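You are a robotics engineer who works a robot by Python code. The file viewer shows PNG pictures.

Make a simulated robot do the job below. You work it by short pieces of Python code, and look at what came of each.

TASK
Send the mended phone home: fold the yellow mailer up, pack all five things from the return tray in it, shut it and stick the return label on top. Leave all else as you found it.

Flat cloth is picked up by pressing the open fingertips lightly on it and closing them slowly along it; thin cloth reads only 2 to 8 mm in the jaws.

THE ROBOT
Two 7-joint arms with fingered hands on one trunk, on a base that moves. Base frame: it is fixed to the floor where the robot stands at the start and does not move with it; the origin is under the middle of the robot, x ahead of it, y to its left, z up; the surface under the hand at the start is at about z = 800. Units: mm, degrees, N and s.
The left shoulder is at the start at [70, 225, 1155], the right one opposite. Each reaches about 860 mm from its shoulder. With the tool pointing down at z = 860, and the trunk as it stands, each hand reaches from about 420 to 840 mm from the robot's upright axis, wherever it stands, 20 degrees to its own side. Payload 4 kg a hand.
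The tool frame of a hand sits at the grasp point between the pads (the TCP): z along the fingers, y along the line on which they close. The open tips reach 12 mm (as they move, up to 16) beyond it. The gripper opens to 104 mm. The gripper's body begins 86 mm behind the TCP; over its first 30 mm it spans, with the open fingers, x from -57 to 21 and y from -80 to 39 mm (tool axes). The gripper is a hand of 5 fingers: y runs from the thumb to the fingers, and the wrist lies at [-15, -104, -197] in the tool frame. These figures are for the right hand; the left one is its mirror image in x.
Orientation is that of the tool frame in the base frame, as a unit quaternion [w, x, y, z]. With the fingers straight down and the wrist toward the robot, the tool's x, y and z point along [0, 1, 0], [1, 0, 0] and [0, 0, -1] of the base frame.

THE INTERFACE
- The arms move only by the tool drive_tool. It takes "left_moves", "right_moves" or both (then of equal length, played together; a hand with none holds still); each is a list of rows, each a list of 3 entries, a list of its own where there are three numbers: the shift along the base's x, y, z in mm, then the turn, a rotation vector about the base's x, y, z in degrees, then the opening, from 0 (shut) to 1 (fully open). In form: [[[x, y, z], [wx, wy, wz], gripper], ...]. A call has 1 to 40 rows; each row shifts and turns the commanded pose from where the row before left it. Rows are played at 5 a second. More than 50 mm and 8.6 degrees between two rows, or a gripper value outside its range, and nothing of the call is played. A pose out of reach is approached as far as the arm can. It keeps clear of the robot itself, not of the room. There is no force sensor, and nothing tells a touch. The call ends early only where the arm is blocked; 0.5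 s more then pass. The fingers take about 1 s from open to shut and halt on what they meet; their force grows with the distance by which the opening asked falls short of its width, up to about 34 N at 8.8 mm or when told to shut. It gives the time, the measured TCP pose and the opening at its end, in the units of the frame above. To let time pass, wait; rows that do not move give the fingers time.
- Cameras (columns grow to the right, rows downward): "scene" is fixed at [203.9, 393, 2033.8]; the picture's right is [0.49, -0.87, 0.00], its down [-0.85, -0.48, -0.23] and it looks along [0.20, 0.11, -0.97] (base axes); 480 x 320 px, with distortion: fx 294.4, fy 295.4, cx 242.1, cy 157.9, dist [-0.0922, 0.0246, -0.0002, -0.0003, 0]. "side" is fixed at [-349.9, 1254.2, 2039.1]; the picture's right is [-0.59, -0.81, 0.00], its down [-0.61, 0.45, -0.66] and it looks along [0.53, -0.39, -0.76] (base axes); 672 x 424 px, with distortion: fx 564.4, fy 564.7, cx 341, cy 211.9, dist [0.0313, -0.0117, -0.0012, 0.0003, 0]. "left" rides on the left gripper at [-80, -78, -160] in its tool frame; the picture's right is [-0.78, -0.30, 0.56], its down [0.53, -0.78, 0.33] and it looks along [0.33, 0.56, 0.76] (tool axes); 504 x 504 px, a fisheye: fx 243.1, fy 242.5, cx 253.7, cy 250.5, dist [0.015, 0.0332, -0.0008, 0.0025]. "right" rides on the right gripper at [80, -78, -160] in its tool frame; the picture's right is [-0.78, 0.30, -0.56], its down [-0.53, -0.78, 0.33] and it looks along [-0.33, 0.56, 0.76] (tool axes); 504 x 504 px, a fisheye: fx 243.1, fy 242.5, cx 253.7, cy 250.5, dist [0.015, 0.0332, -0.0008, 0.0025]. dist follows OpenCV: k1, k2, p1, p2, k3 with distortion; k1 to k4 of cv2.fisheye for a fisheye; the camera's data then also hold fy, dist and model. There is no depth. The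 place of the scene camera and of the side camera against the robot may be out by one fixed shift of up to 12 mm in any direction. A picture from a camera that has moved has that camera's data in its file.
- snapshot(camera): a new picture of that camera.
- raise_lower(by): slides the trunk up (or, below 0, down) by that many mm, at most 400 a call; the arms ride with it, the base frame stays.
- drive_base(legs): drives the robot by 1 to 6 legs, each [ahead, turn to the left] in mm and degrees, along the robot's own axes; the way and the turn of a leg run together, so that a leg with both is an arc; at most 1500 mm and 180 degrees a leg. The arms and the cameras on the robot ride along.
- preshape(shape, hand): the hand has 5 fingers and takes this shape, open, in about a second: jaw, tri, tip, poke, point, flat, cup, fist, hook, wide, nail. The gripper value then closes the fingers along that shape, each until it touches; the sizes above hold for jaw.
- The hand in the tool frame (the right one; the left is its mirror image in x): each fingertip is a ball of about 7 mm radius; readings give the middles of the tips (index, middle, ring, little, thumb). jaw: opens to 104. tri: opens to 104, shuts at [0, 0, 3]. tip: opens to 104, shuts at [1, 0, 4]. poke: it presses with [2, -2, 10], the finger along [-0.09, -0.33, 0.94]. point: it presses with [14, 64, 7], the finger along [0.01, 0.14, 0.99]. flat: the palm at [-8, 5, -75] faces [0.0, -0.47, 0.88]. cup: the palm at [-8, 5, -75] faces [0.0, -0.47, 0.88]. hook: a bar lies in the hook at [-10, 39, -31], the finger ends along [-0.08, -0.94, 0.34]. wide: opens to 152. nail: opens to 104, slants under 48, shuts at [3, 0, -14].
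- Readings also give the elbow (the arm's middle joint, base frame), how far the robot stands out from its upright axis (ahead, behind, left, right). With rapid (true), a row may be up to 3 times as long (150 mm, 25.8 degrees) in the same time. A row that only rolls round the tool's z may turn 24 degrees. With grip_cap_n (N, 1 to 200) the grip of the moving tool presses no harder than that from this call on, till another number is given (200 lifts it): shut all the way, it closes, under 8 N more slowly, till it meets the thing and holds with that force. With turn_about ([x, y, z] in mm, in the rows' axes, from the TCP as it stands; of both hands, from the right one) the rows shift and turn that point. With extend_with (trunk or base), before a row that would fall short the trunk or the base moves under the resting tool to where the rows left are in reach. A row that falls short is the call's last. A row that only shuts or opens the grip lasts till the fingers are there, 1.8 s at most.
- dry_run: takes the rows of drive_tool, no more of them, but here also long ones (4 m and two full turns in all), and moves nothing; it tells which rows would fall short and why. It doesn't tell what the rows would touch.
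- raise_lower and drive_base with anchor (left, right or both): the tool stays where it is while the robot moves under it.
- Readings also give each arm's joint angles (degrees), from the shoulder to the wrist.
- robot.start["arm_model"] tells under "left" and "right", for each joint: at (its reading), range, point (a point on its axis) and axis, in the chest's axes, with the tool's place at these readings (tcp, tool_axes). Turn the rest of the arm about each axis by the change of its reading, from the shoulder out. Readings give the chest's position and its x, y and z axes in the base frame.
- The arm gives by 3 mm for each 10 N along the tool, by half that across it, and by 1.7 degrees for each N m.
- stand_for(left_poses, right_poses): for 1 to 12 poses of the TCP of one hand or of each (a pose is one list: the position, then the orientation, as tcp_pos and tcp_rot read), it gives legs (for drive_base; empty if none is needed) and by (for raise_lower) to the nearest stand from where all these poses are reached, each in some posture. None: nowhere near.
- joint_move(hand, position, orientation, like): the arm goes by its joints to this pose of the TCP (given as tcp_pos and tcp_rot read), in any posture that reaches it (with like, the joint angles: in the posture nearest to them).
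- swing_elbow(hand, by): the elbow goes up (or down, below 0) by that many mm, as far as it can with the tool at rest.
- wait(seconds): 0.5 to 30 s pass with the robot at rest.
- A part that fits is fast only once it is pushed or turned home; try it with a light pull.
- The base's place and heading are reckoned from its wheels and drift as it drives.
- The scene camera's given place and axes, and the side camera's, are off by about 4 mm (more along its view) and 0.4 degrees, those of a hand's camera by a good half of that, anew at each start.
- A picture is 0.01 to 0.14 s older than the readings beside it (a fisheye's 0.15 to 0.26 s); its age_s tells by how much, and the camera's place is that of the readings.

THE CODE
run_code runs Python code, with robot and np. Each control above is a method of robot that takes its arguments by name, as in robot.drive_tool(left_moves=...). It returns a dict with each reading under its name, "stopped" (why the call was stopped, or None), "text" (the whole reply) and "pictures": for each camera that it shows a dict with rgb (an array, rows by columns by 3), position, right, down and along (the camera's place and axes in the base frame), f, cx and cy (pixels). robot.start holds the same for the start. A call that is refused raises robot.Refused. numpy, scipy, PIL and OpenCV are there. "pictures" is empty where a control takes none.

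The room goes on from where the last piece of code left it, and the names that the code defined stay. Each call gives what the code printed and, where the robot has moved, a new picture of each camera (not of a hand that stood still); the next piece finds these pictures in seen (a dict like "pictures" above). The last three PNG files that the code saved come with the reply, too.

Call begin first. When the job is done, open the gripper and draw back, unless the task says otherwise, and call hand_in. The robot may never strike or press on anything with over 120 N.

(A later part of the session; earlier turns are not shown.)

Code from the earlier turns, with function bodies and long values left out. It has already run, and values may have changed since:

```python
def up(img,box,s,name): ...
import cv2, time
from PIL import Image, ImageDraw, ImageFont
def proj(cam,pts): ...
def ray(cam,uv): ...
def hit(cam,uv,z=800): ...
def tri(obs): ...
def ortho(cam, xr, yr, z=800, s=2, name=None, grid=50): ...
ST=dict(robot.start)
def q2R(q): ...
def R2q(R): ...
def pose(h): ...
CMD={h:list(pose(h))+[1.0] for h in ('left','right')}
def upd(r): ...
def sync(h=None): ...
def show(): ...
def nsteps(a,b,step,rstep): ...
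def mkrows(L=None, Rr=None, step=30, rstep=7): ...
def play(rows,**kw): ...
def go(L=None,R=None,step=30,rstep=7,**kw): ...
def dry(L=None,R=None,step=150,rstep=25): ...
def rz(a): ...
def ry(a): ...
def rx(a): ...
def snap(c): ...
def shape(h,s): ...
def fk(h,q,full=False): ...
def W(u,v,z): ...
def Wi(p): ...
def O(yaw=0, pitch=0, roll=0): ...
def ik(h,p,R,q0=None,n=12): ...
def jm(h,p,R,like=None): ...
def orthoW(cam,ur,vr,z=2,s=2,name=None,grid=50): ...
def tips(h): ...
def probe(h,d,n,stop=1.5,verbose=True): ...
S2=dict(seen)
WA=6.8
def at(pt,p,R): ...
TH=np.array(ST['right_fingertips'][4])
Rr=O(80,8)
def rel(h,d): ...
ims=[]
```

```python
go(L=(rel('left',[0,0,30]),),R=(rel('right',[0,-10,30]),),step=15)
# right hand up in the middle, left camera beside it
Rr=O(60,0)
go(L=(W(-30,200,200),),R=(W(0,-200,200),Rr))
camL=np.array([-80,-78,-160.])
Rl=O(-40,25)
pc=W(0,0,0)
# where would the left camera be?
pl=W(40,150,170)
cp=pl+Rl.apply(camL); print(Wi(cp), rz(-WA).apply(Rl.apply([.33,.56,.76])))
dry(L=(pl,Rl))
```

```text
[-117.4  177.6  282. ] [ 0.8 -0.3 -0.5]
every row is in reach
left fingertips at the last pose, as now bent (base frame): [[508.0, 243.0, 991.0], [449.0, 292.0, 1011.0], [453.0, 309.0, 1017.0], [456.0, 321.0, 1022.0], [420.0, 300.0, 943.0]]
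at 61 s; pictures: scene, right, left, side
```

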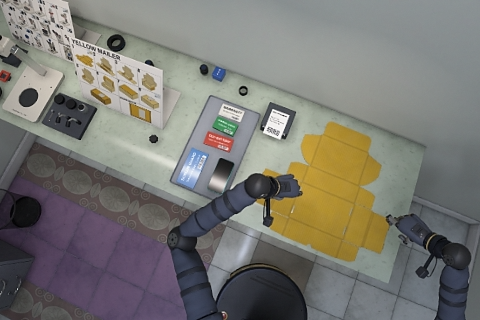

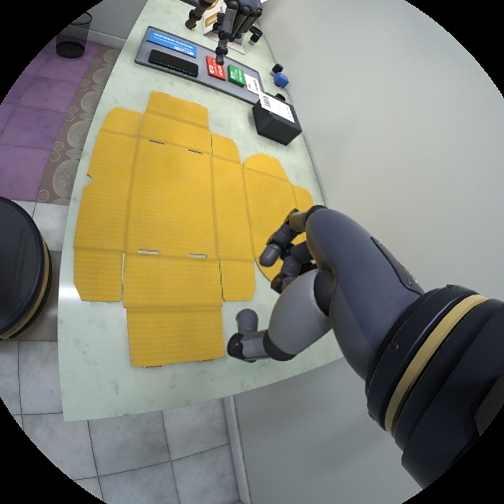

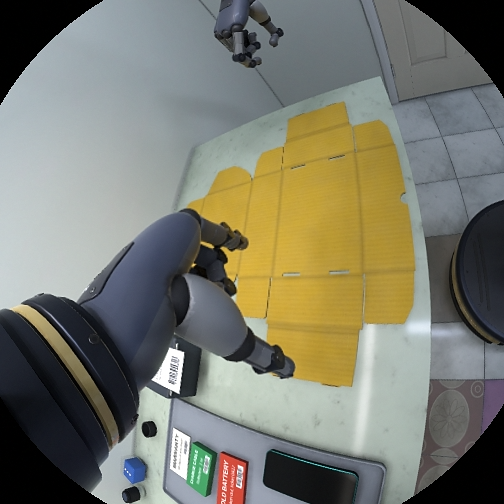

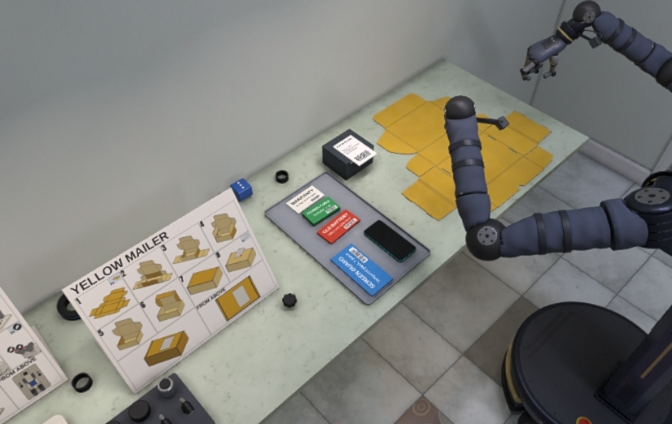

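```python
go(L=(pl,Rl))
go(R=[(W(-45,-100,270),O(90,0)),(W(-45,45,270),O(90,0))])
show()
c=snap('left')
def vcam(cam,center,size=60,px=600,name=None,upv=(0,0,1)):
    # virtual pinhole view aimed at base point center, covering +-size mm
    d=np.array(center,float)-cam['position'];D=np.linalg.norm(d);d/=D
    r=np.cross(d,upv);r/=np.linalg.norm(r);dn=np.cross(d,r)
    g=(np.arange(px)+.5)/px*2*size-size
    G=np.array(center)+g[None,:,None]*r+g[:,None,None]*dn
    uv=proj(cam,G).astype(np.float32)
    im=cv2.remap(cam['rgb'],uv[...,0],uv[...,1],cv2.INTER_CUBIC)
    v=dict(position=cam['position'],right=r,down=dn,along=d,f=D*px/2/size,fy=D*px/2/size,cx=px/2-.5,cy=px/2-.5,dist=np.zeros(5),model='radial',rgb=im)
    if name: Image.fromarray(im).save(name)
    return v
p,R=pose('right')
v=vcam(c,p+R.apply([0,0,-25]),60,900)
im=v['rgb'].copy()
for t in ST['right_fingertips']:
    q=proj(v,p+R.apply(t)); cv2.circle(im,tuple(int(x) for x in q),3,(255,0,0),-1)
Image.fromarray((255*(im/255.)**0.6).astype(np.uint8)).save('a.png')
```

```text
left [464.1 271.8 969. ] err [-0.   0.1 -1. ] rot err 0.1 w 97.4 tip J [ 50.  43. -42.  99.  64. -48.  -1.] elb [  67.  525. 1004.]
right [ 394.6  157.8 1069.9] err [ 2.4  0.5 -0.1] rot err 0.3 w 40.9 nail J [ 81.  10. -52.  73.  89. -90. -31.] elb [ 269. -169. 1113.]
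t 67.9 base [-153.3, 53.9, 6.2] chest [-153.9, 55.1, 1154.4]
at 68 s; pictures: scene, right, left, side, a.png
```

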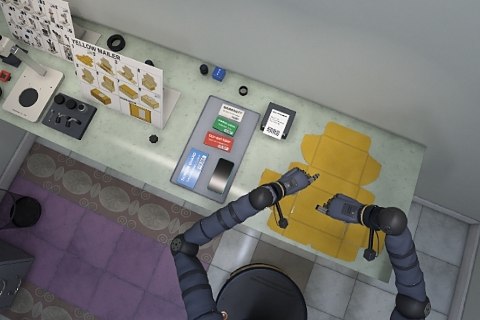

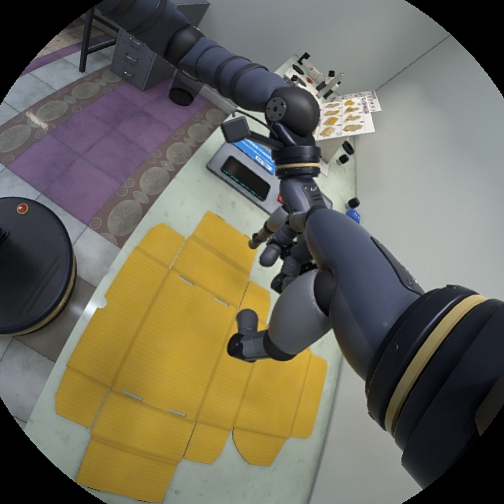

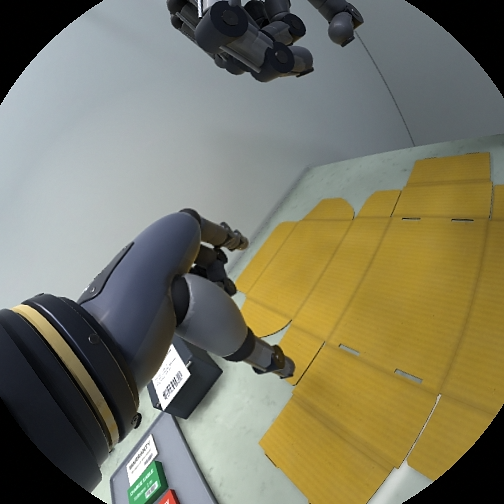

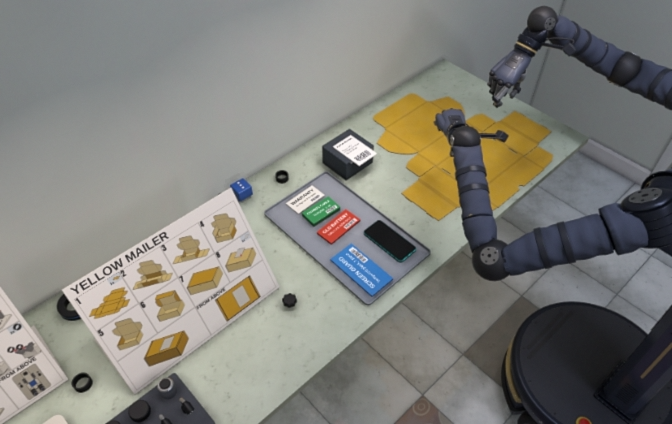

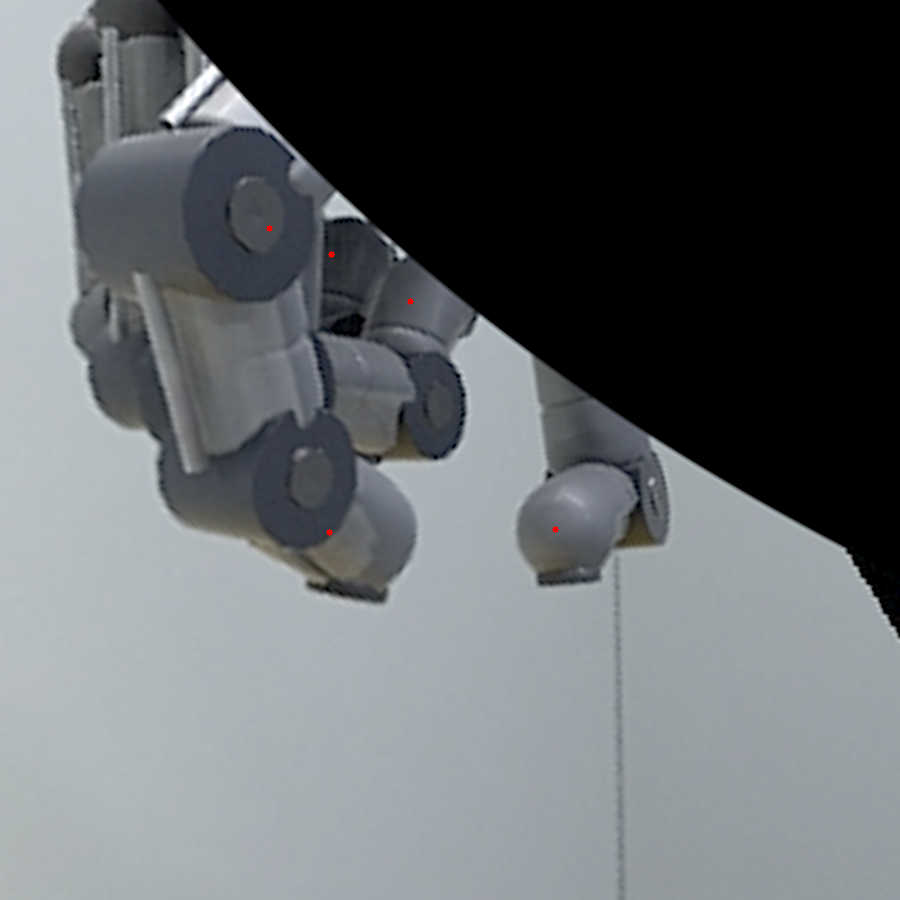

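```python
go(R=[(W(-35,70,255),O(37,0))])
ims=[]
for g in (0.38,0.6):
    go(R=(None,None,g));go(R=(None,None,g))
    c=snap('left');p,R=pose('right')
    v=vcam(c,p+R.apply([0,0,-20]),60,720)
    im=v['rgb'].copy()
    print(ST['right_fingertips'])
    for t in ST['right_fingertips']:
        q=proj(v,p+R.apply(t)); cv2.circle(im,tuple(int(x) for x in q),3,(255,0,0),-1)
    ims.append((255*(im/255.)**0.6).astype(np.uint8))
Image.fromarray(np.concatenate(ims,1)).save('a.png')
```

```text
[[0.5, 27.1, -13.6], [-8.8, -4.0, -46.8], [-24.9, -6.8, -56.3], [-37.5, -7.3, -62.3], [2.2, -28.2, -14.8]]
[[0.9, 38.7, -3.4], [-8.8, -4.0, -46.8], [-24.9, -6.8, -56.3], [-37.5, -7.3, -62.3], [-0.4, -36.9, -4.3]]
at 74 s; pictures: scene, right, side, a.png
```

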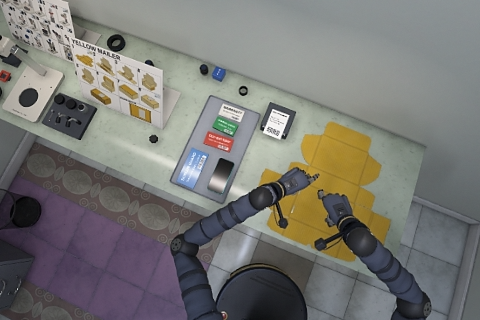

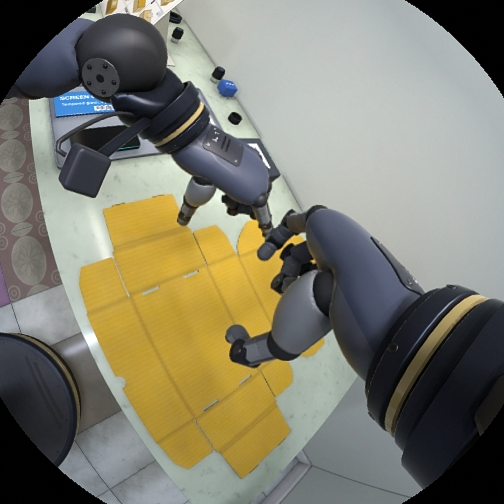

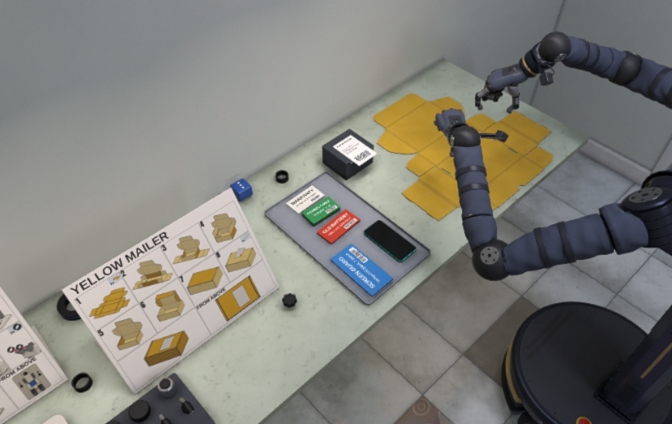

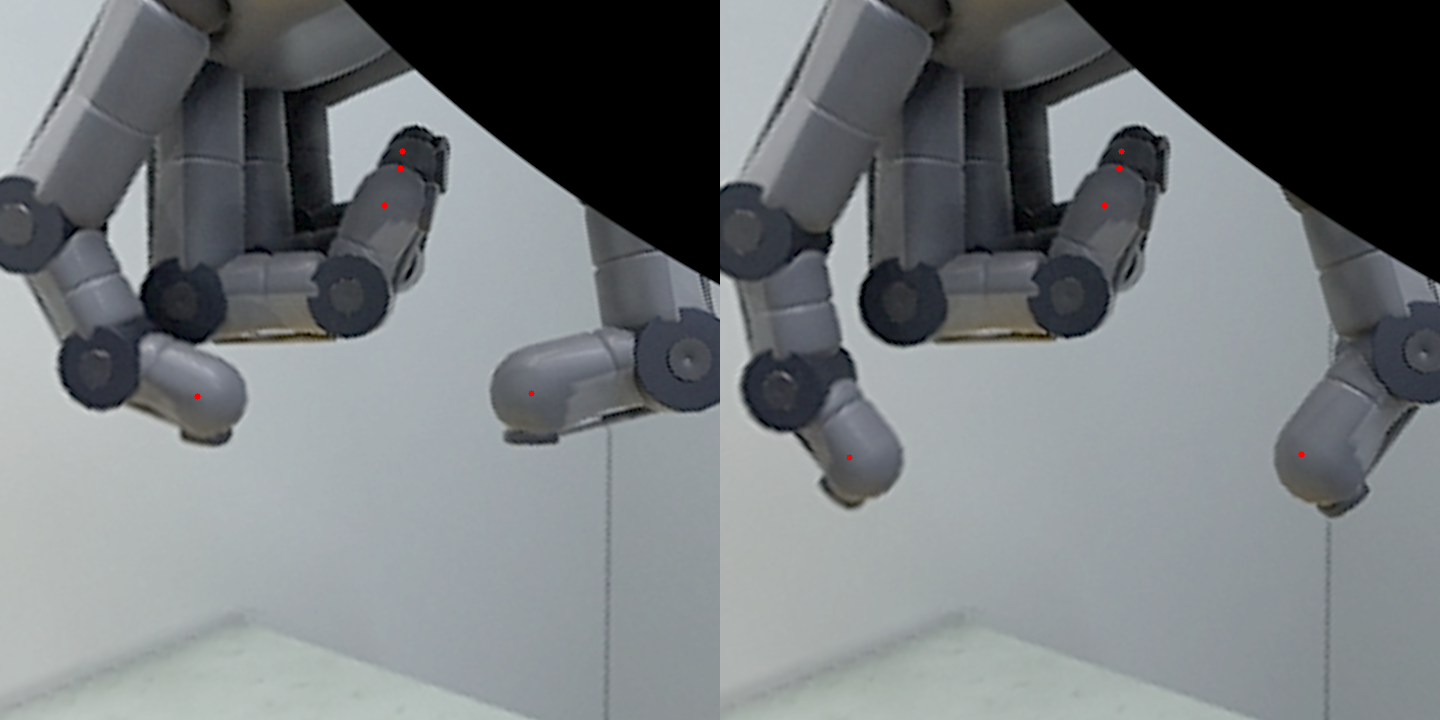

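```python
go(R=[(W(-35,-220,230),O(50,0),1.0)])
shape('left','jaw'); shape('right','jaw')
go(L=[(W(10,20,80),O(-75,0)),(W(10,20,20),)])
probe('left',[0,0,-2],8,2.2)
print(tips('left'))
c0=snap('right')
go(L=(rel('left',[-60,0,0]),),step=10)
show(); print(tips('left'))
c1=snap('right')
Image.fromarray(np.concatenate([orthoW(c,(-300,200),(-330,330),2,1.3) for c in (c0,c1)],0)).save('a.png')
```

```text
[10. 20. 18.] err [-1.  -0.5  1.6] idx [ 18.1 -39.4  16.9] th [-6.7 76.8 17. ] rot 0.1
[10. 20. 16.] err [0.4 0.3 1. ] idx [ 19.5 -38.5  14.3] th [-5.3 77.6 14.4] rot 0.0
[10. 20. 14.] err [0.3 0.4 0.4] idx [ 19.4 -38.4  11.8] th [-5.3 77.7 11.7] rot 0.2
[10. 20. 12.] err [0.1 0.1 2.1] idx [ 19.4 -38.8  11.8] th [-5.8 77.3 11.1] rot 0.5
[10. 20. 10.] err [ 1.  -0.8  3.4] idx [ 20.3 -39.7  11.6] th [-4.9 76.4  9.9] rot 1.0
[10. 20.  8.] err [ 1.3 -0.6  5.1] idx [ 20.6 -39.4  11.4] th [-4.2 76.2 10.4] rot 1.1
[[ 20.6 -39.4  11.4]
 [ 37.4 -34.4  10.1]
 [ 52.4 -30.6  14.1]
 [ 67.5 -23.6  33.8]
 [ -4.2  76.2  10.4]]
left [391.4 130.4 812.6] err [ 1.2 -1.5  4.6] rot err 1.3 w 97.1 jaw J [ 53.  25. -60.  86.  72. -63. -28.] elb [127. 436. 976.]
right [ 435.2 -103.1 1032.2] err [1.7 1.5 2.2] rot err 0.5 w 97.7 jaw J [ 69.  50. -47.  96.  86. -81. -11.] elb [ 180. -376. 1091.]
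t 88.8 base [-153.3, 53.9, 6.2] chest [-154.8, 56.6, 1155.0]
[[-39.3 -40.5  11. ]
 [-22.  -36.5  10.2]
 [ -7.5 -31.4  13.8]
 [  7.5 -24.3  33.5]
 [-64.7  75.   11. ]]
at 89 s; pictures: scene, right, left, side, a.png
```

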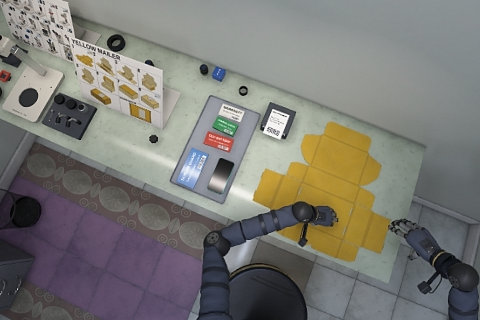

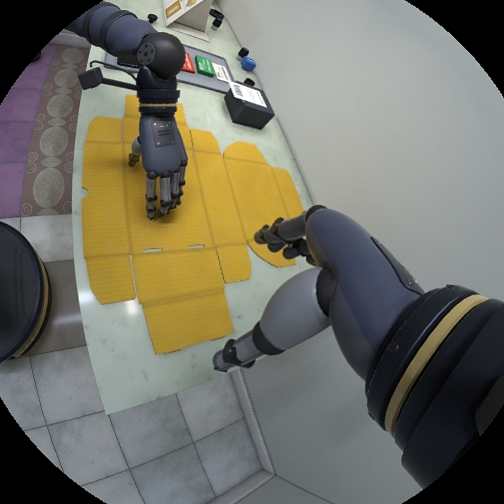

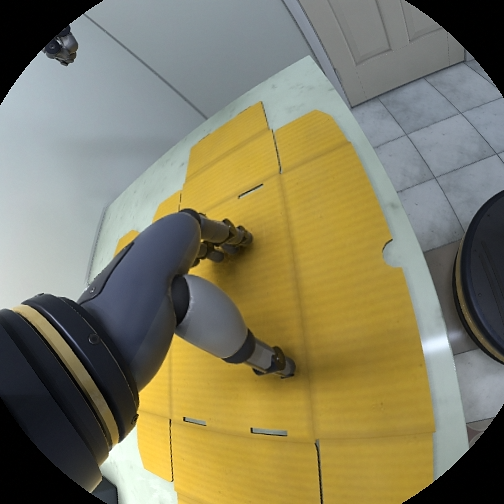

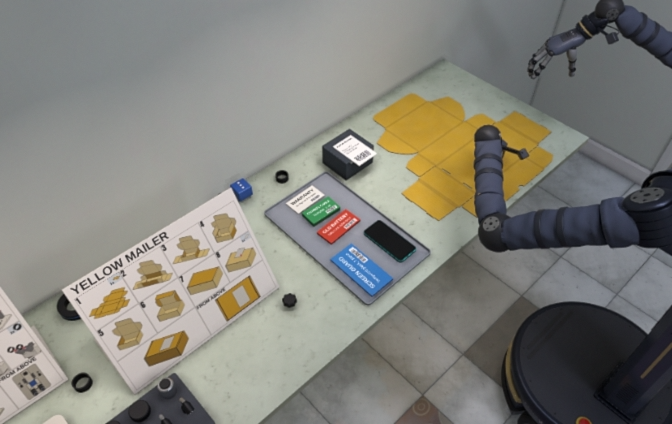

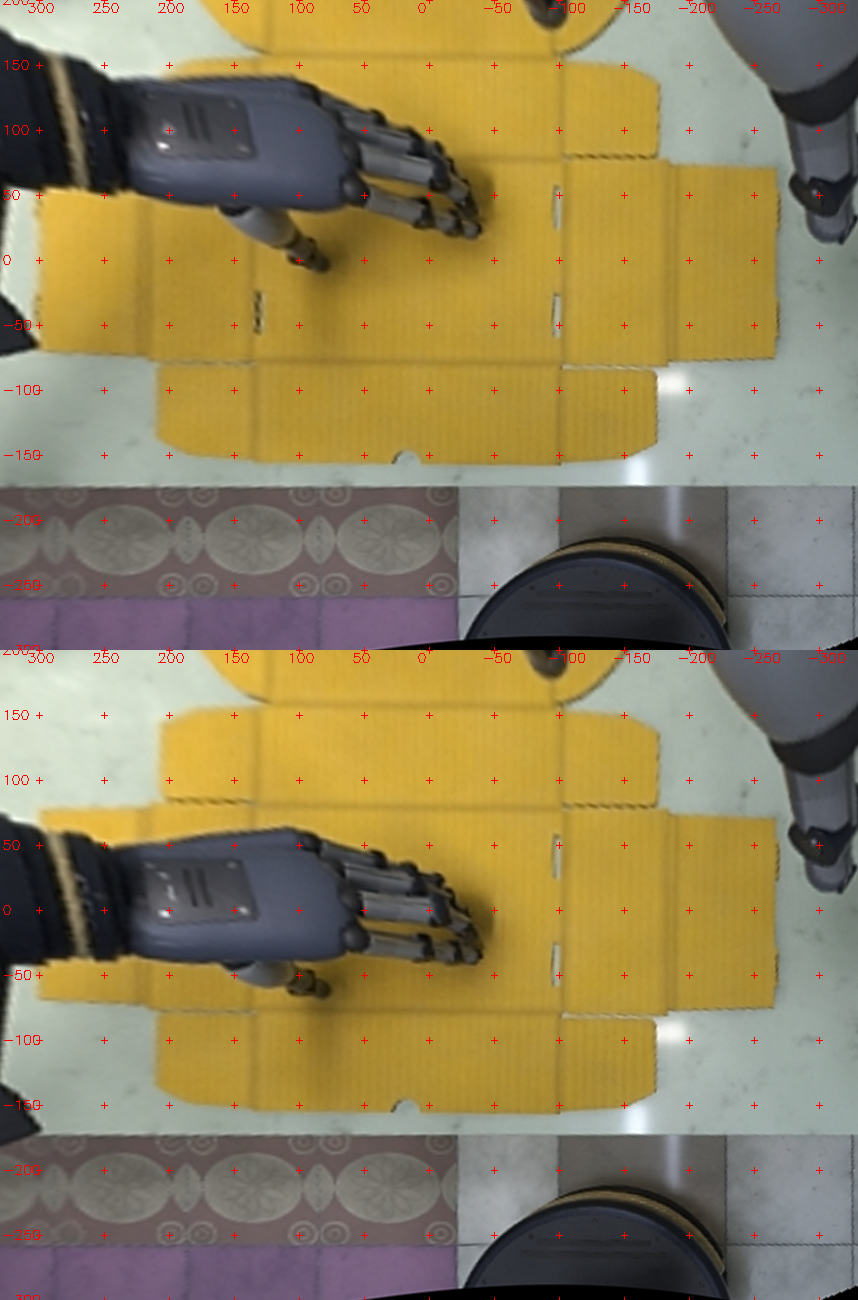

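```python
go(L=(rel('left',[0,0,60]),))
shape('left','point')
IL=np.array(ST['left_fingertips'][0]); print(IL)
Rl=O(-70,14)
go(L=[(at(IL,(15,17,50),Rl),Rl),(at(IL,(15,17,16),Rl),Rl)])
probe('left',[0,0,-2],8,2.2)
print(tips('left'))
go(L=(rel('left',[-40,0,0]),),step=10)
show(); print(tips('left'))
c1=snap('right')
orthoW(c1,(-300,200),(-330,330),2,1.3,'a.png')
```

```text
[-13.1  59.7   2.2]
[ 7.3 76.4  1.7] err [-1.1  0.4 -0.9] idx [14.2 17.5 12.4] th [-1.2 49.6 34.2] rot 0.4
[ 7.3 76.4 -0.3] err [-0.8  0.3 -0.2] idx [14.5 17.3 11.1] th [-0.9 49.5 32.9] rot 0.4
[ 7.3 76.4 -2.3] err [-1.4 -0.8  0.2] idx [13.9 16.3  9.5] th [-1.5 48.5 31.3] rot 0.4
[ 7.3 76.4 -4.3] err [-0.3 -0.6  0.7] idx [13.8 14.3 12.5] th [-0.4 48.6 29.8] rot 0.4
[ 7.3 76.4 -6.3] err [ 0.6 -0.7  0.4] idx [15.5 13.9  9.1] th [ 0.5 48.6 27.5] rot 0.4
[ 7.3 76.4 -8.3] err [-1.5 -0.5  0.3] idx [13.4 14.2  7.1] th [-1.7 48.9 25.4] rot 0.3
[  7.3  76.4 -10.3] err [-0.9 -0.   1. ] idx [13.4 13.1  6.4] th [-1.2 49.4 24.2] rot 0.4
[  7.3  76.4 -12.3] err [-0.8 -0.1  2.5] idx [14.8 13.5  7.4] th [-1.1 49.5 23.8] rot 0.7
[[ 14.8  13.5   7.4]
 [  9.2  98.7  43. ]
 [ 21.3 107.3  47.8]
 [ 32.4 114.4  52.7]
 [ -1.1  49.5  23.8]]
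left [402.5 190.2 792. ] err [1.8 0.2 4.3] rot err 0.6 w 0.0 point J [ 42.  33. -50.  85.  84. -51. -44.] elb [ 70. 473. 953.]
right [ 434.3 -103.9 1031. ] err [0.8 0.7 1. ] rot err 0.5 w 97.7 jaw J [ 69.  50. -47.  96.  86. -81. -11.] elb [ 180. -376. 1091.]
t 101.5 base [-153.3, 53.9, 6.2] chest [-154.8, 55.6, 1154.5]
[[-22.9  13.5   7.8]
 [-28.3  98.8  44.8]
 [-16.3 107.5  49.6]
 [ -5.3 114.7  54.5]
 [-38.3  49.5  25.6]]
at 102 s; pictures: scene, left, side, a.png
```

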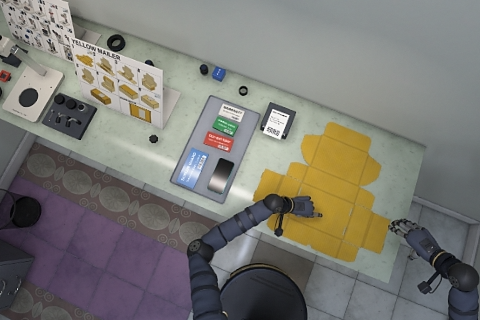

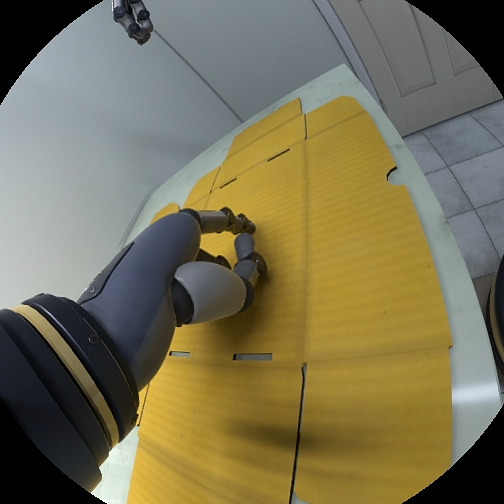

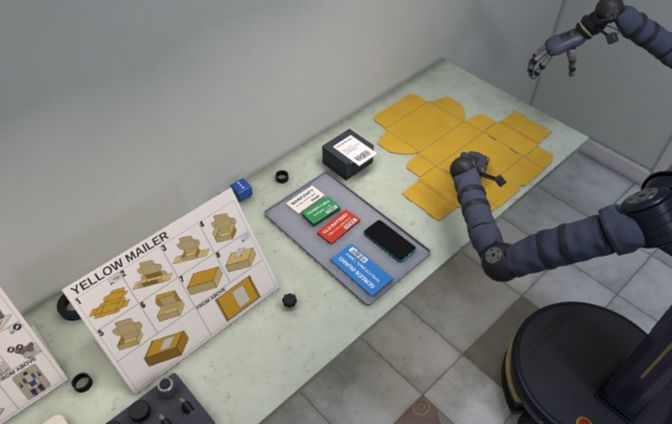

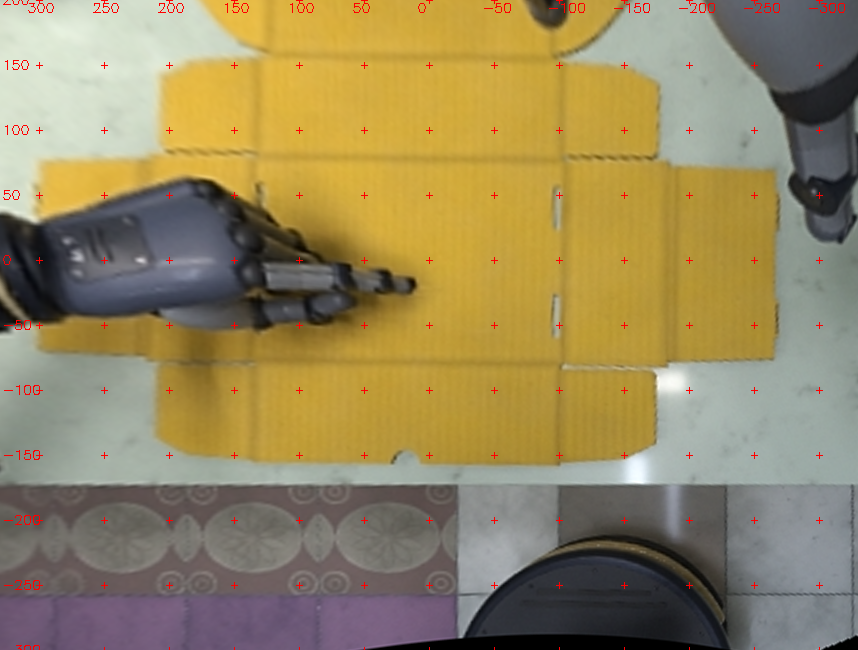

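```python
go(L=(rel('left',[0,0,90]),))
shape('left','nail'); shape('right','nail')
go(L=(None,None,0.38),R=(None,None,0.38)); go(L=(None,None,0.38),R=(None,None,0.38))
NL=np.array(ST['left_fingertips'][0]); NR=np.array(ST['right_fingertips'][0]); print(NL,NR)
Rl=O(-10,-7); Rr=O(10,-7)
go(L=[(at(NL,(98,255,90),Rl),Rl),(at(NL,(98,255,16),Rl),)],R=[(at(NR,(95,-222,90),Rr),Rr),(at(NR,(95,-222,16),Rr),)])
show()
probe('left',[0,0,-2],6,1.8)
probe('right',[0,0,-2],6,1.8)
```

```text
[ -1.1  27.6 -13. ] [  1.9  26.6 -13.9]
left [479.7 385.9 807. ] err [-0.7  0.4  0.5] rot err 0.2 w 38.2 nail J [ 55.  36. -54.  72.  51. -65.  18.] elb [ 105.  494. 1009.]
right [ 535.6 -100.8  803.8] err [-0.9  0.3 -1.6] rot err 0.3 w 39.0 nail J [ 58.  34. -60.  71.  52. -63.  21.] elb [ 202. -307. 1016.]
t 112.4 base [-153.3, 53.9, 6.2] chest [-154.4, 55.9, 1155.3]
[ 69.7 261.1   4.5] err [-0.4 -0.7  0.6] idx [ 97.6 254.4  14.6] th [ 45.1 262.9  24.1] rot 0.2
[ 69.7 261.1   2.5] err [ 0.7 -0.2 -0.5] idx [ 98.7 254.9  11.5] th [ 46.1 263.4  21. ] rot 0.2
[ 69.7 261.1   0.5] err [-0.5  0.8  0. ] idx [ 97.5 255.9  10. ] th [ 44.9 264.3  19.5] rot 0.2
[ 69.7 261.1  -1.5] err [-1.4  0.9  0.1] idx [ 96.6 256.    8.1] th [ 44.  264.4  17.6] rot 0.2
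[ 69.7 261.1  -3.5] err [0.5 0.1 0.4] idx [ 98.5 254.7   7.4] th [ 46.  263.7  15.9] rot 0.2
[ 69.7 261.1  -5.5] err [0.7 0.1 1.8] idx [ 98.  255.3   7.1] th [ 46.1 263.7  15.2] rot 0.2
[  67.7 -228.7    3.4] err [-0.4  0.2  0.5] idx [  94.5 -221.7   14.5] th [  42.7 -230.8   21.9] rot 0.3
[  67.7 -228.7    1.4] err [-0.3  0.2 -1.2] idx [  94.6 -221.7   10.8] th [  42.8 -230.8   18.2] rot 0.3
[  67.7 -228.7   -0.6] err [-0.3  0.5 -0.6] idx [  94.7 -221.5    9.3] th [  42.9 -230.3   16.8] rot 0.2
[  67.7 -228.7   -2.6] err [-0.5 -0.   0.4] idx [  94.6 -222.     8.3] th [  42.7 -230.8   15.8] rot 0.2
[  67.7 -228.7   -4.6] err [-0.9 -0.5  1.8] idx [  94.1 -222.5    7.8] th [  42.2 -231.2   15.2] rot 0.1
[  67.7 -228.7   -6.6] err [-0.7 -0.2  3.3] idx [  95.  -223.1    6.8] th [  42.4 -231.    14.6] rot 0.3
at 119 s; pictures: scene, right, left, side
```

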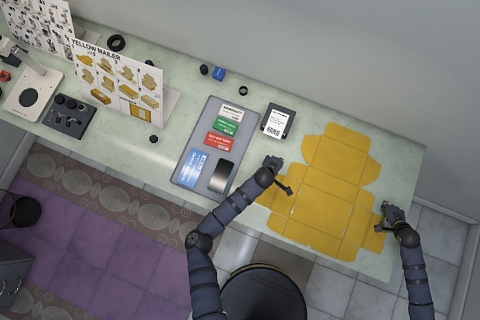

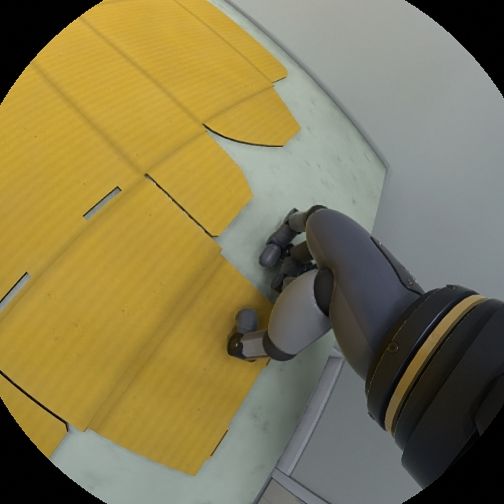

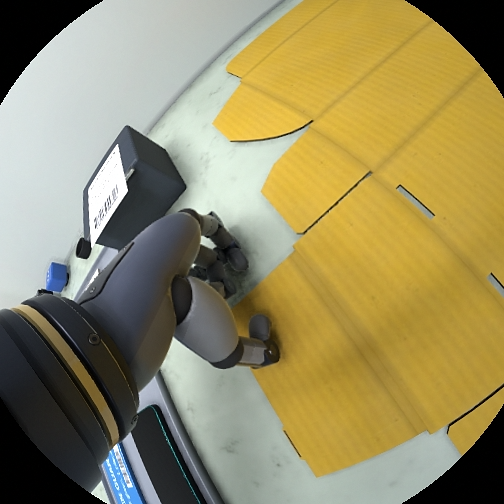

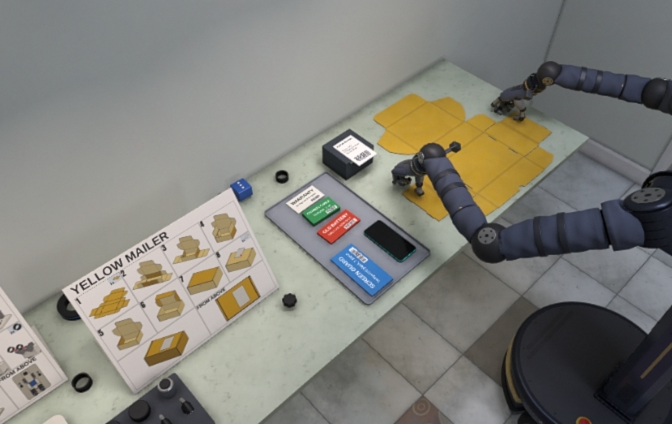

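```python
go(L=(rel('left',[0,0,1.0]),),R=(rel('right',[0,0,2.7]),))
go(L=(rel('left',[-73,0,0]),),R=(rel('right',[-75,0,0]),),step=6)
show(); print(tips('left')[0],tips('right')[0])
```

```text
left [407.9 376.9 796.1] err [-0.   0.   0.6] rot err 0.2 w 40.2 nail J [ 46.  46. -53.  92.  47. -66.  28.] elb [ 49. 531. 997.]
right [ 461.6 -108.   796.2] err [-0.4  2.   0.1] rot err 0.1 w 39.9 nail J [ 50.  44. -59.  92.  47. -66.  32.] elb [ 159. -357. 1002.]
t 123.1 base [-153.3, 53.9, 6.2] chest [-154.3, 55.4, 1154.9]
[ 24.5 255.6   6.3] [  19.6 -220.8    7. ]
at 123 s; pictures: scene, right, left, side
```

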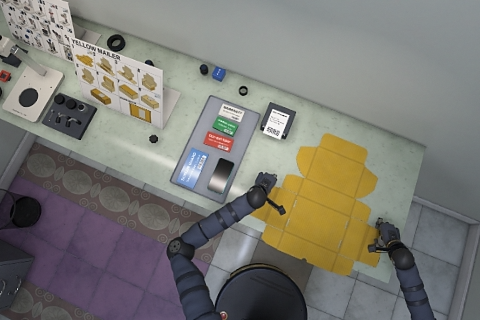

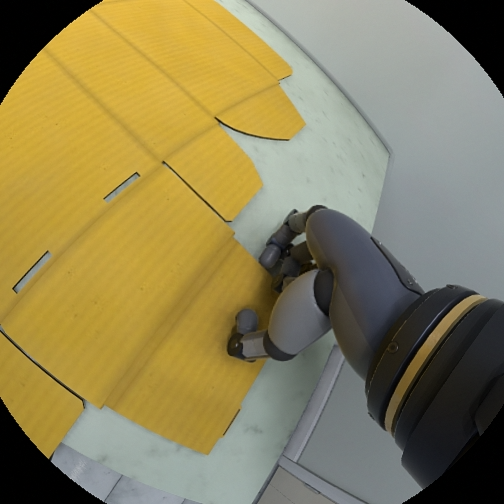

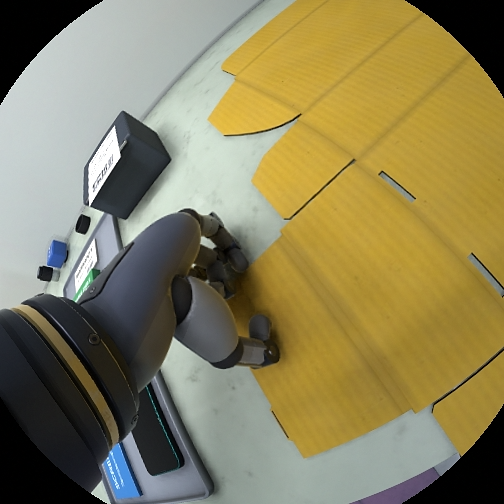

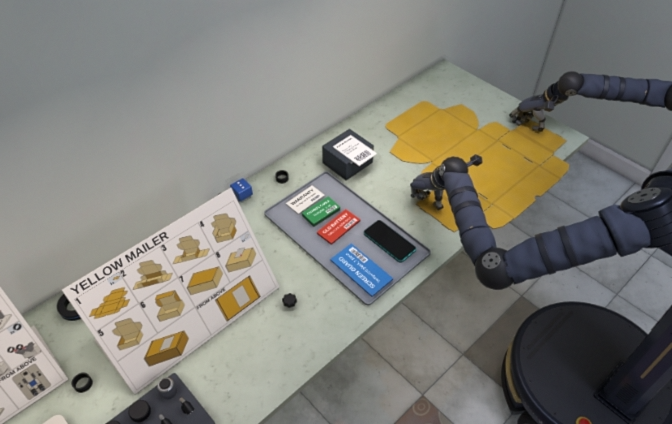

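```python
go(L=[(rel('left',[8,0,3]),),(rel('left',[8,0,60]),),(W(-60,190,170),O(-60,0))],R=[(rel('right',[8,0,3]),),(rel('right',[8,0,60]),),(W(-60,-170,170),O(60,0))])
BX=dict(u=-60.,v=17.,a=-0.5)
ANG={k:0. for k in 'F B FL FR BL BR L R L2 R2 L3 R3 lid tuck DL DR'.split()}
def Bw(u,v,z):  # box -> work coords
    return np.array([BX['u'],BX['v'],0])+rz(BX['a']).apply([u,v,z])
def Bp(u,v,z): return W(*Bw(u,v,z))
def Bi(p): return rz(-BX['a']).apply(Wi(p)-np.array([BX['u'],BX['v'],0]))
def OB(yaw=0,pitch=0,roll=0): return O(yaw+BX['a'],pitch,roll)
def panels(A=None):
    A=dict(ANG,**(A or {})); out={}
    # frame: origin o, out dir d, along-hinge dir h, inner normal n
    def fold(o,d,h,n,a):
        c,s=np.cos(np.radians(a)),np.sin(np.radians(a)); return (o,c*d+s*n,h,c*n-s*d)
    def poly(f,pts): return np.array([f[0]+f[1]*a+f[2]*b for a,b in pts])
    U,V,Z=np.eye(3); z0=Z*1.2; FR_={}
    out['floor']=np.array([[-78,-118,1.2],[78,-118,1.2],[78,118,1.2],[-78,118,1.2]])
    for k,s in (('F',-1),('B',1)):
        f=fold(z0+U*78*s,U*s,V,Z,A[k]); H=78 if k=='F' else 79; FR_[k]=f
        out[k]=poly(f,[(0,-116.5),(H,-116.5),(H,116.5),(0,116.5)])
        for e,t in (('L',1),('R',-1)):
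            g=fold(f[0]+V*116.5*t,V*t,f[1],f[3],A[k+e]); FR_[k+e]=g
            out[k+e]=poly(g,[(0,3),(70,5),(74,9),(74,61),(50,73),(0,76)])
    f=FR_['B']; l=fold(f[0]+f[1]*79,f[1],V,f[3],A['lid']); FR_['lid']=l
    out['lid']=poly(l,[(0,-110),(153.5,-110),(153.5,110),(0,110)])
    t_=fold(l[0]+l[1]*153.5,l[1],V,l[3],A['tuck']); FR_['tuck']=t_
    out['tuck']=poly(t_,[(0,-106),(58,-105),(68,-100),(73,-90),(73,90),(68,100),(58,105),(0,106)])
    for e,t in (('L',1),('R',-1)):
        g=fold(l[0]+V*110*t,V*t,l[1],l[3],A['D'+e]); FR_['D'+e]=g
        out['D'+e]=poly(g,[(0,2),(20,9),(40,26),(56,47),(70,70),(70,122),(0,146)])
        s1=fold(z0+V*118*t,V*t,U,Z,A[e]); FR_[e]=s1
        out[e]=poly(s1,[(0,-80),(79,-80),(79,80),(0,80)])
        s2=fold(s1[0]+s1[1]*79,s1[1],U,s1[3],A[e+'2']); FR_[e+'2']=s2
        out[e+'2']=poly(s2,[(0,-76),(8.5,-76),(8.5,76),(0,76)])
        s3=fold(s2[0]+s2[1]*8.5,s2[1],U,s2[3],A[e+'3']); FR_[e+'3']=s3
        out[e+'3']=poly(s3,[(0,-76),(76.5,-73),(76.5,-57),(79,-56),(79,-28),(76.5,-27),(76.5,27),(79,28),(79,56),(76.5,57),(76.5,73),(0,76)])
        for j,s in enumerate((1,-1)):
            out['slot'+e+str(j)]=np.array([[s*25,t*111,1.2],[s*58,t*111,1.2],[s*58,t*116,1.2],[s*25,t*116,1.2]])
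    return out,FR_
def overlay(cam,A=None,only=None,col=(0,0,255)):
    im=np.ascontiguousarray(cam['rgb'].copy()); pn,_=panels(A)
    for k,pl_ in pn.items():
        if only and k not in only: continue
        q=np.concatenate([np.linspace(pl_[i],pl_[(i+1)%len(pl_)],8) for i in range(len(pl_))])
        Pq=np.array([Bp(*x) for x in q])
        if cam['model']!='fisheye' and ((Pq-cam['position'])@cam['along']).min()<5: continue
        uv=proj(cam,Pq)
        cv2.polylines(im,[(uv*16).astype(np.int32)],True,col,1,cv2.LINE_AA,4)
    return im
def zoom(cam,s=2.4,box=None):
    if box is None: box=(0,0,cam['rgb'].shape[1],cam['rgb'].shape[0])
    c=dict(cam); im=Image.fromarray(cam['rgb']).crop(box); im=im.resize((int(im.width*s),int(im.height*s)),Image.BICUBIC)
    c['rgb']=np.array(im); c['f']=cam['f']*s; c['fy']=cam['fy']*s; c['cx']=(cam['cx']-box[0]+.5)*s-.5; c['cy']=(cam['cy']-box[1]+.5)*s-.5
    return c
def sv(ims,name='a.png'):
    if not isinstance(ims,list): ims=[ims]
    H=max(i.shape[0] for i in ims)
    Image.fromarray(np.concatenate([np.pad(i,((0,H-i.shape[0]),(0,0),(0,0))) for i in ims],1)).save(name)
cl,cr=snap('left'),snap('right')
sv([orthoW(c,(-260,140),(-150,190),2,2.2) for c in (cl,cr)])
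```

```text
at 126 s; pictures: scene, right, left, side, a.png
```

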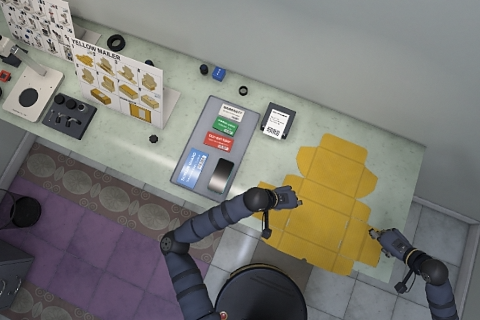

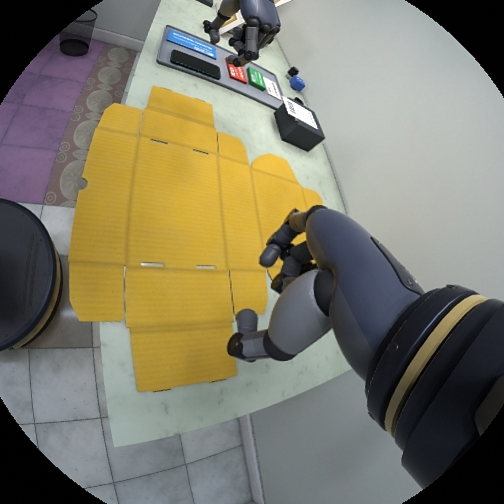

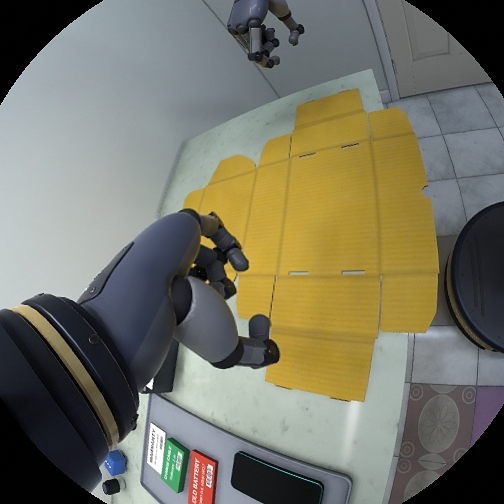

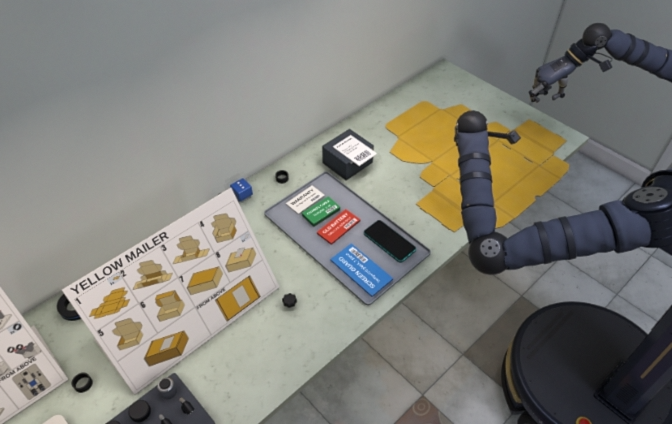

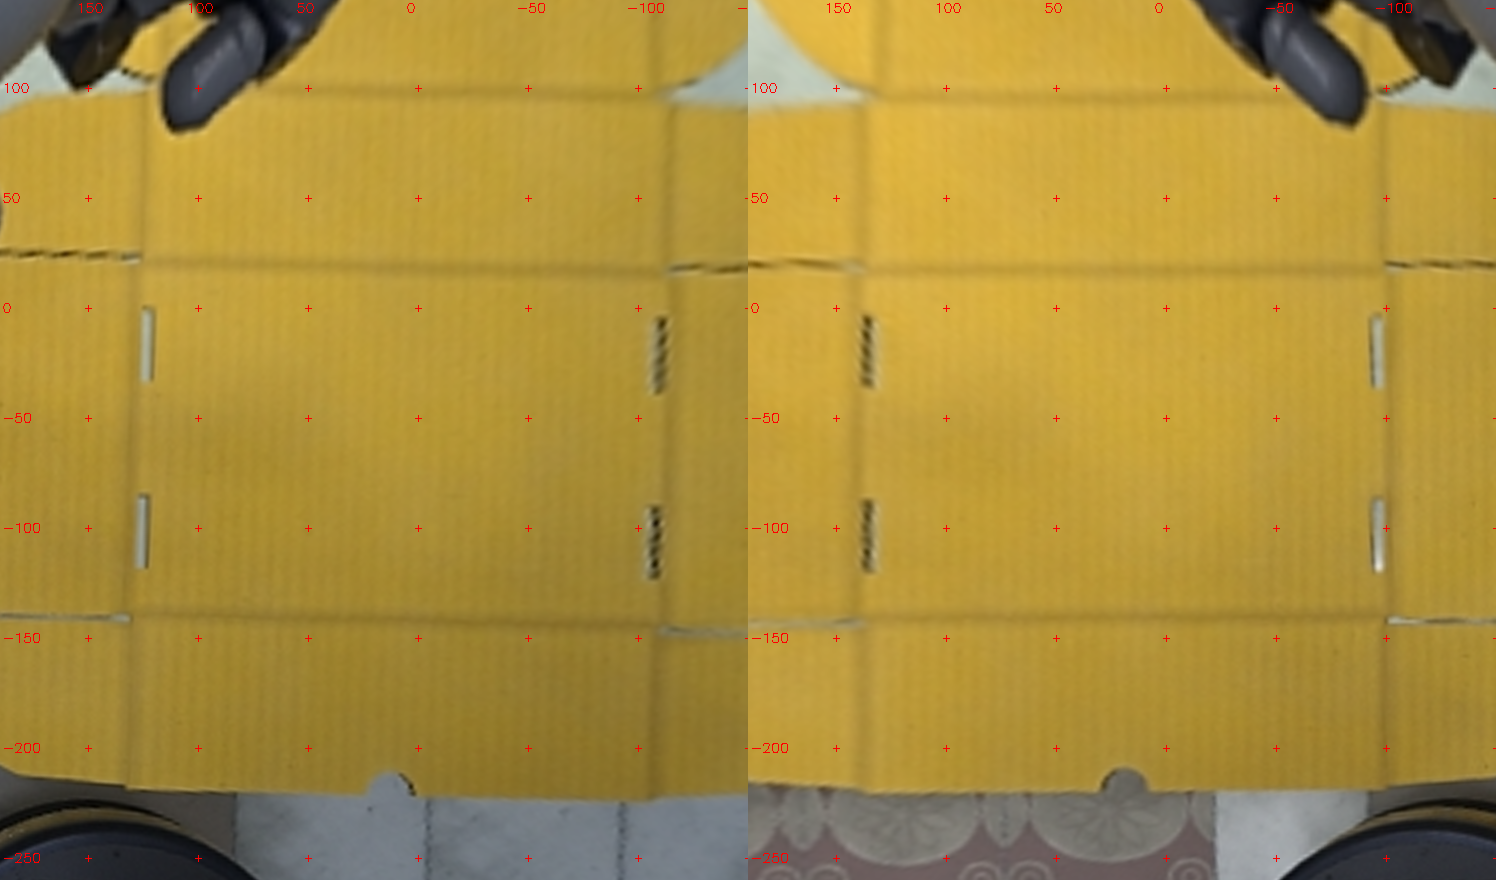

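```python
def rest(): upd(robot.wait(seconds=0.5))
def grab(cams=('left','right')):
    rest(); return {c:snap(c) for c in cams}
CAL=[]
def rec():
    g=grab()
    for h in g:
        g[h]['h']=h; g[h]['cmd']=(CMD[h][0].copy(),CMD[h][1]); g[h]['meas']=pose(h); CAL.append(g[h])
rec()
for (pL,RL,pR,RR) in [((-20,170,110),O(-30,-5),(-20,-140,110),O(30,-5)),((0,150,70),O(-80,0),(0,-120,70),O(80,0)),((40,200,220),O(-20,-15),(40,-170,220),O(20,-15)),((-60,190,120),O(-50,20),(-60,-160,120),O(50,20)),((10,180,160),O(-90,-10),(10,-150,160),O(90,-10))]:
    go(L=(W(*pL),RL),R=(W(*pR),RR)); rec()
show()
from scipy.ndimage import map_coordinates
def yel(cam):
    if 'Y' not in cam:
        a=cam['rgb'].astype(np.float32); cam['Y']=((a[...,0]+a[...,1])/2-a[...,2])/(a.sum(-1)/3+15); cam['G']=a.mean(-1)
    return cam['Y']
sv([overlay(zoom(CAL[2],1.5)),overlay(zoom(CAL[3],1.5))])
print(yel(CAL[2])[200,300],yel(CAL[2])[480,250])
```

```text
left [431.6 297.5 960.4] err [ 0.8 -0.4  0.4] rot err 0.3 w 39.5 nail J [ 75.  31. -58.  68.  91. -92. -55.] elb [ 157.  473. 1090.]
right [469.9 -28.3 959.2] err [ 0.   1.5 -0.8] rot err 0.3 w 39.1 nail J [ 78.  29. -63.  67.  94. -89. -55.] elb [ 246. -270. 1100.]
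t 139.5 base [-153.3, 53.9, 6.2] chest [-154.0, 54.6, 1155.3]
0.760274 -0.12911393
at 139 s; pictures: scene, right, left, side, a.png
```

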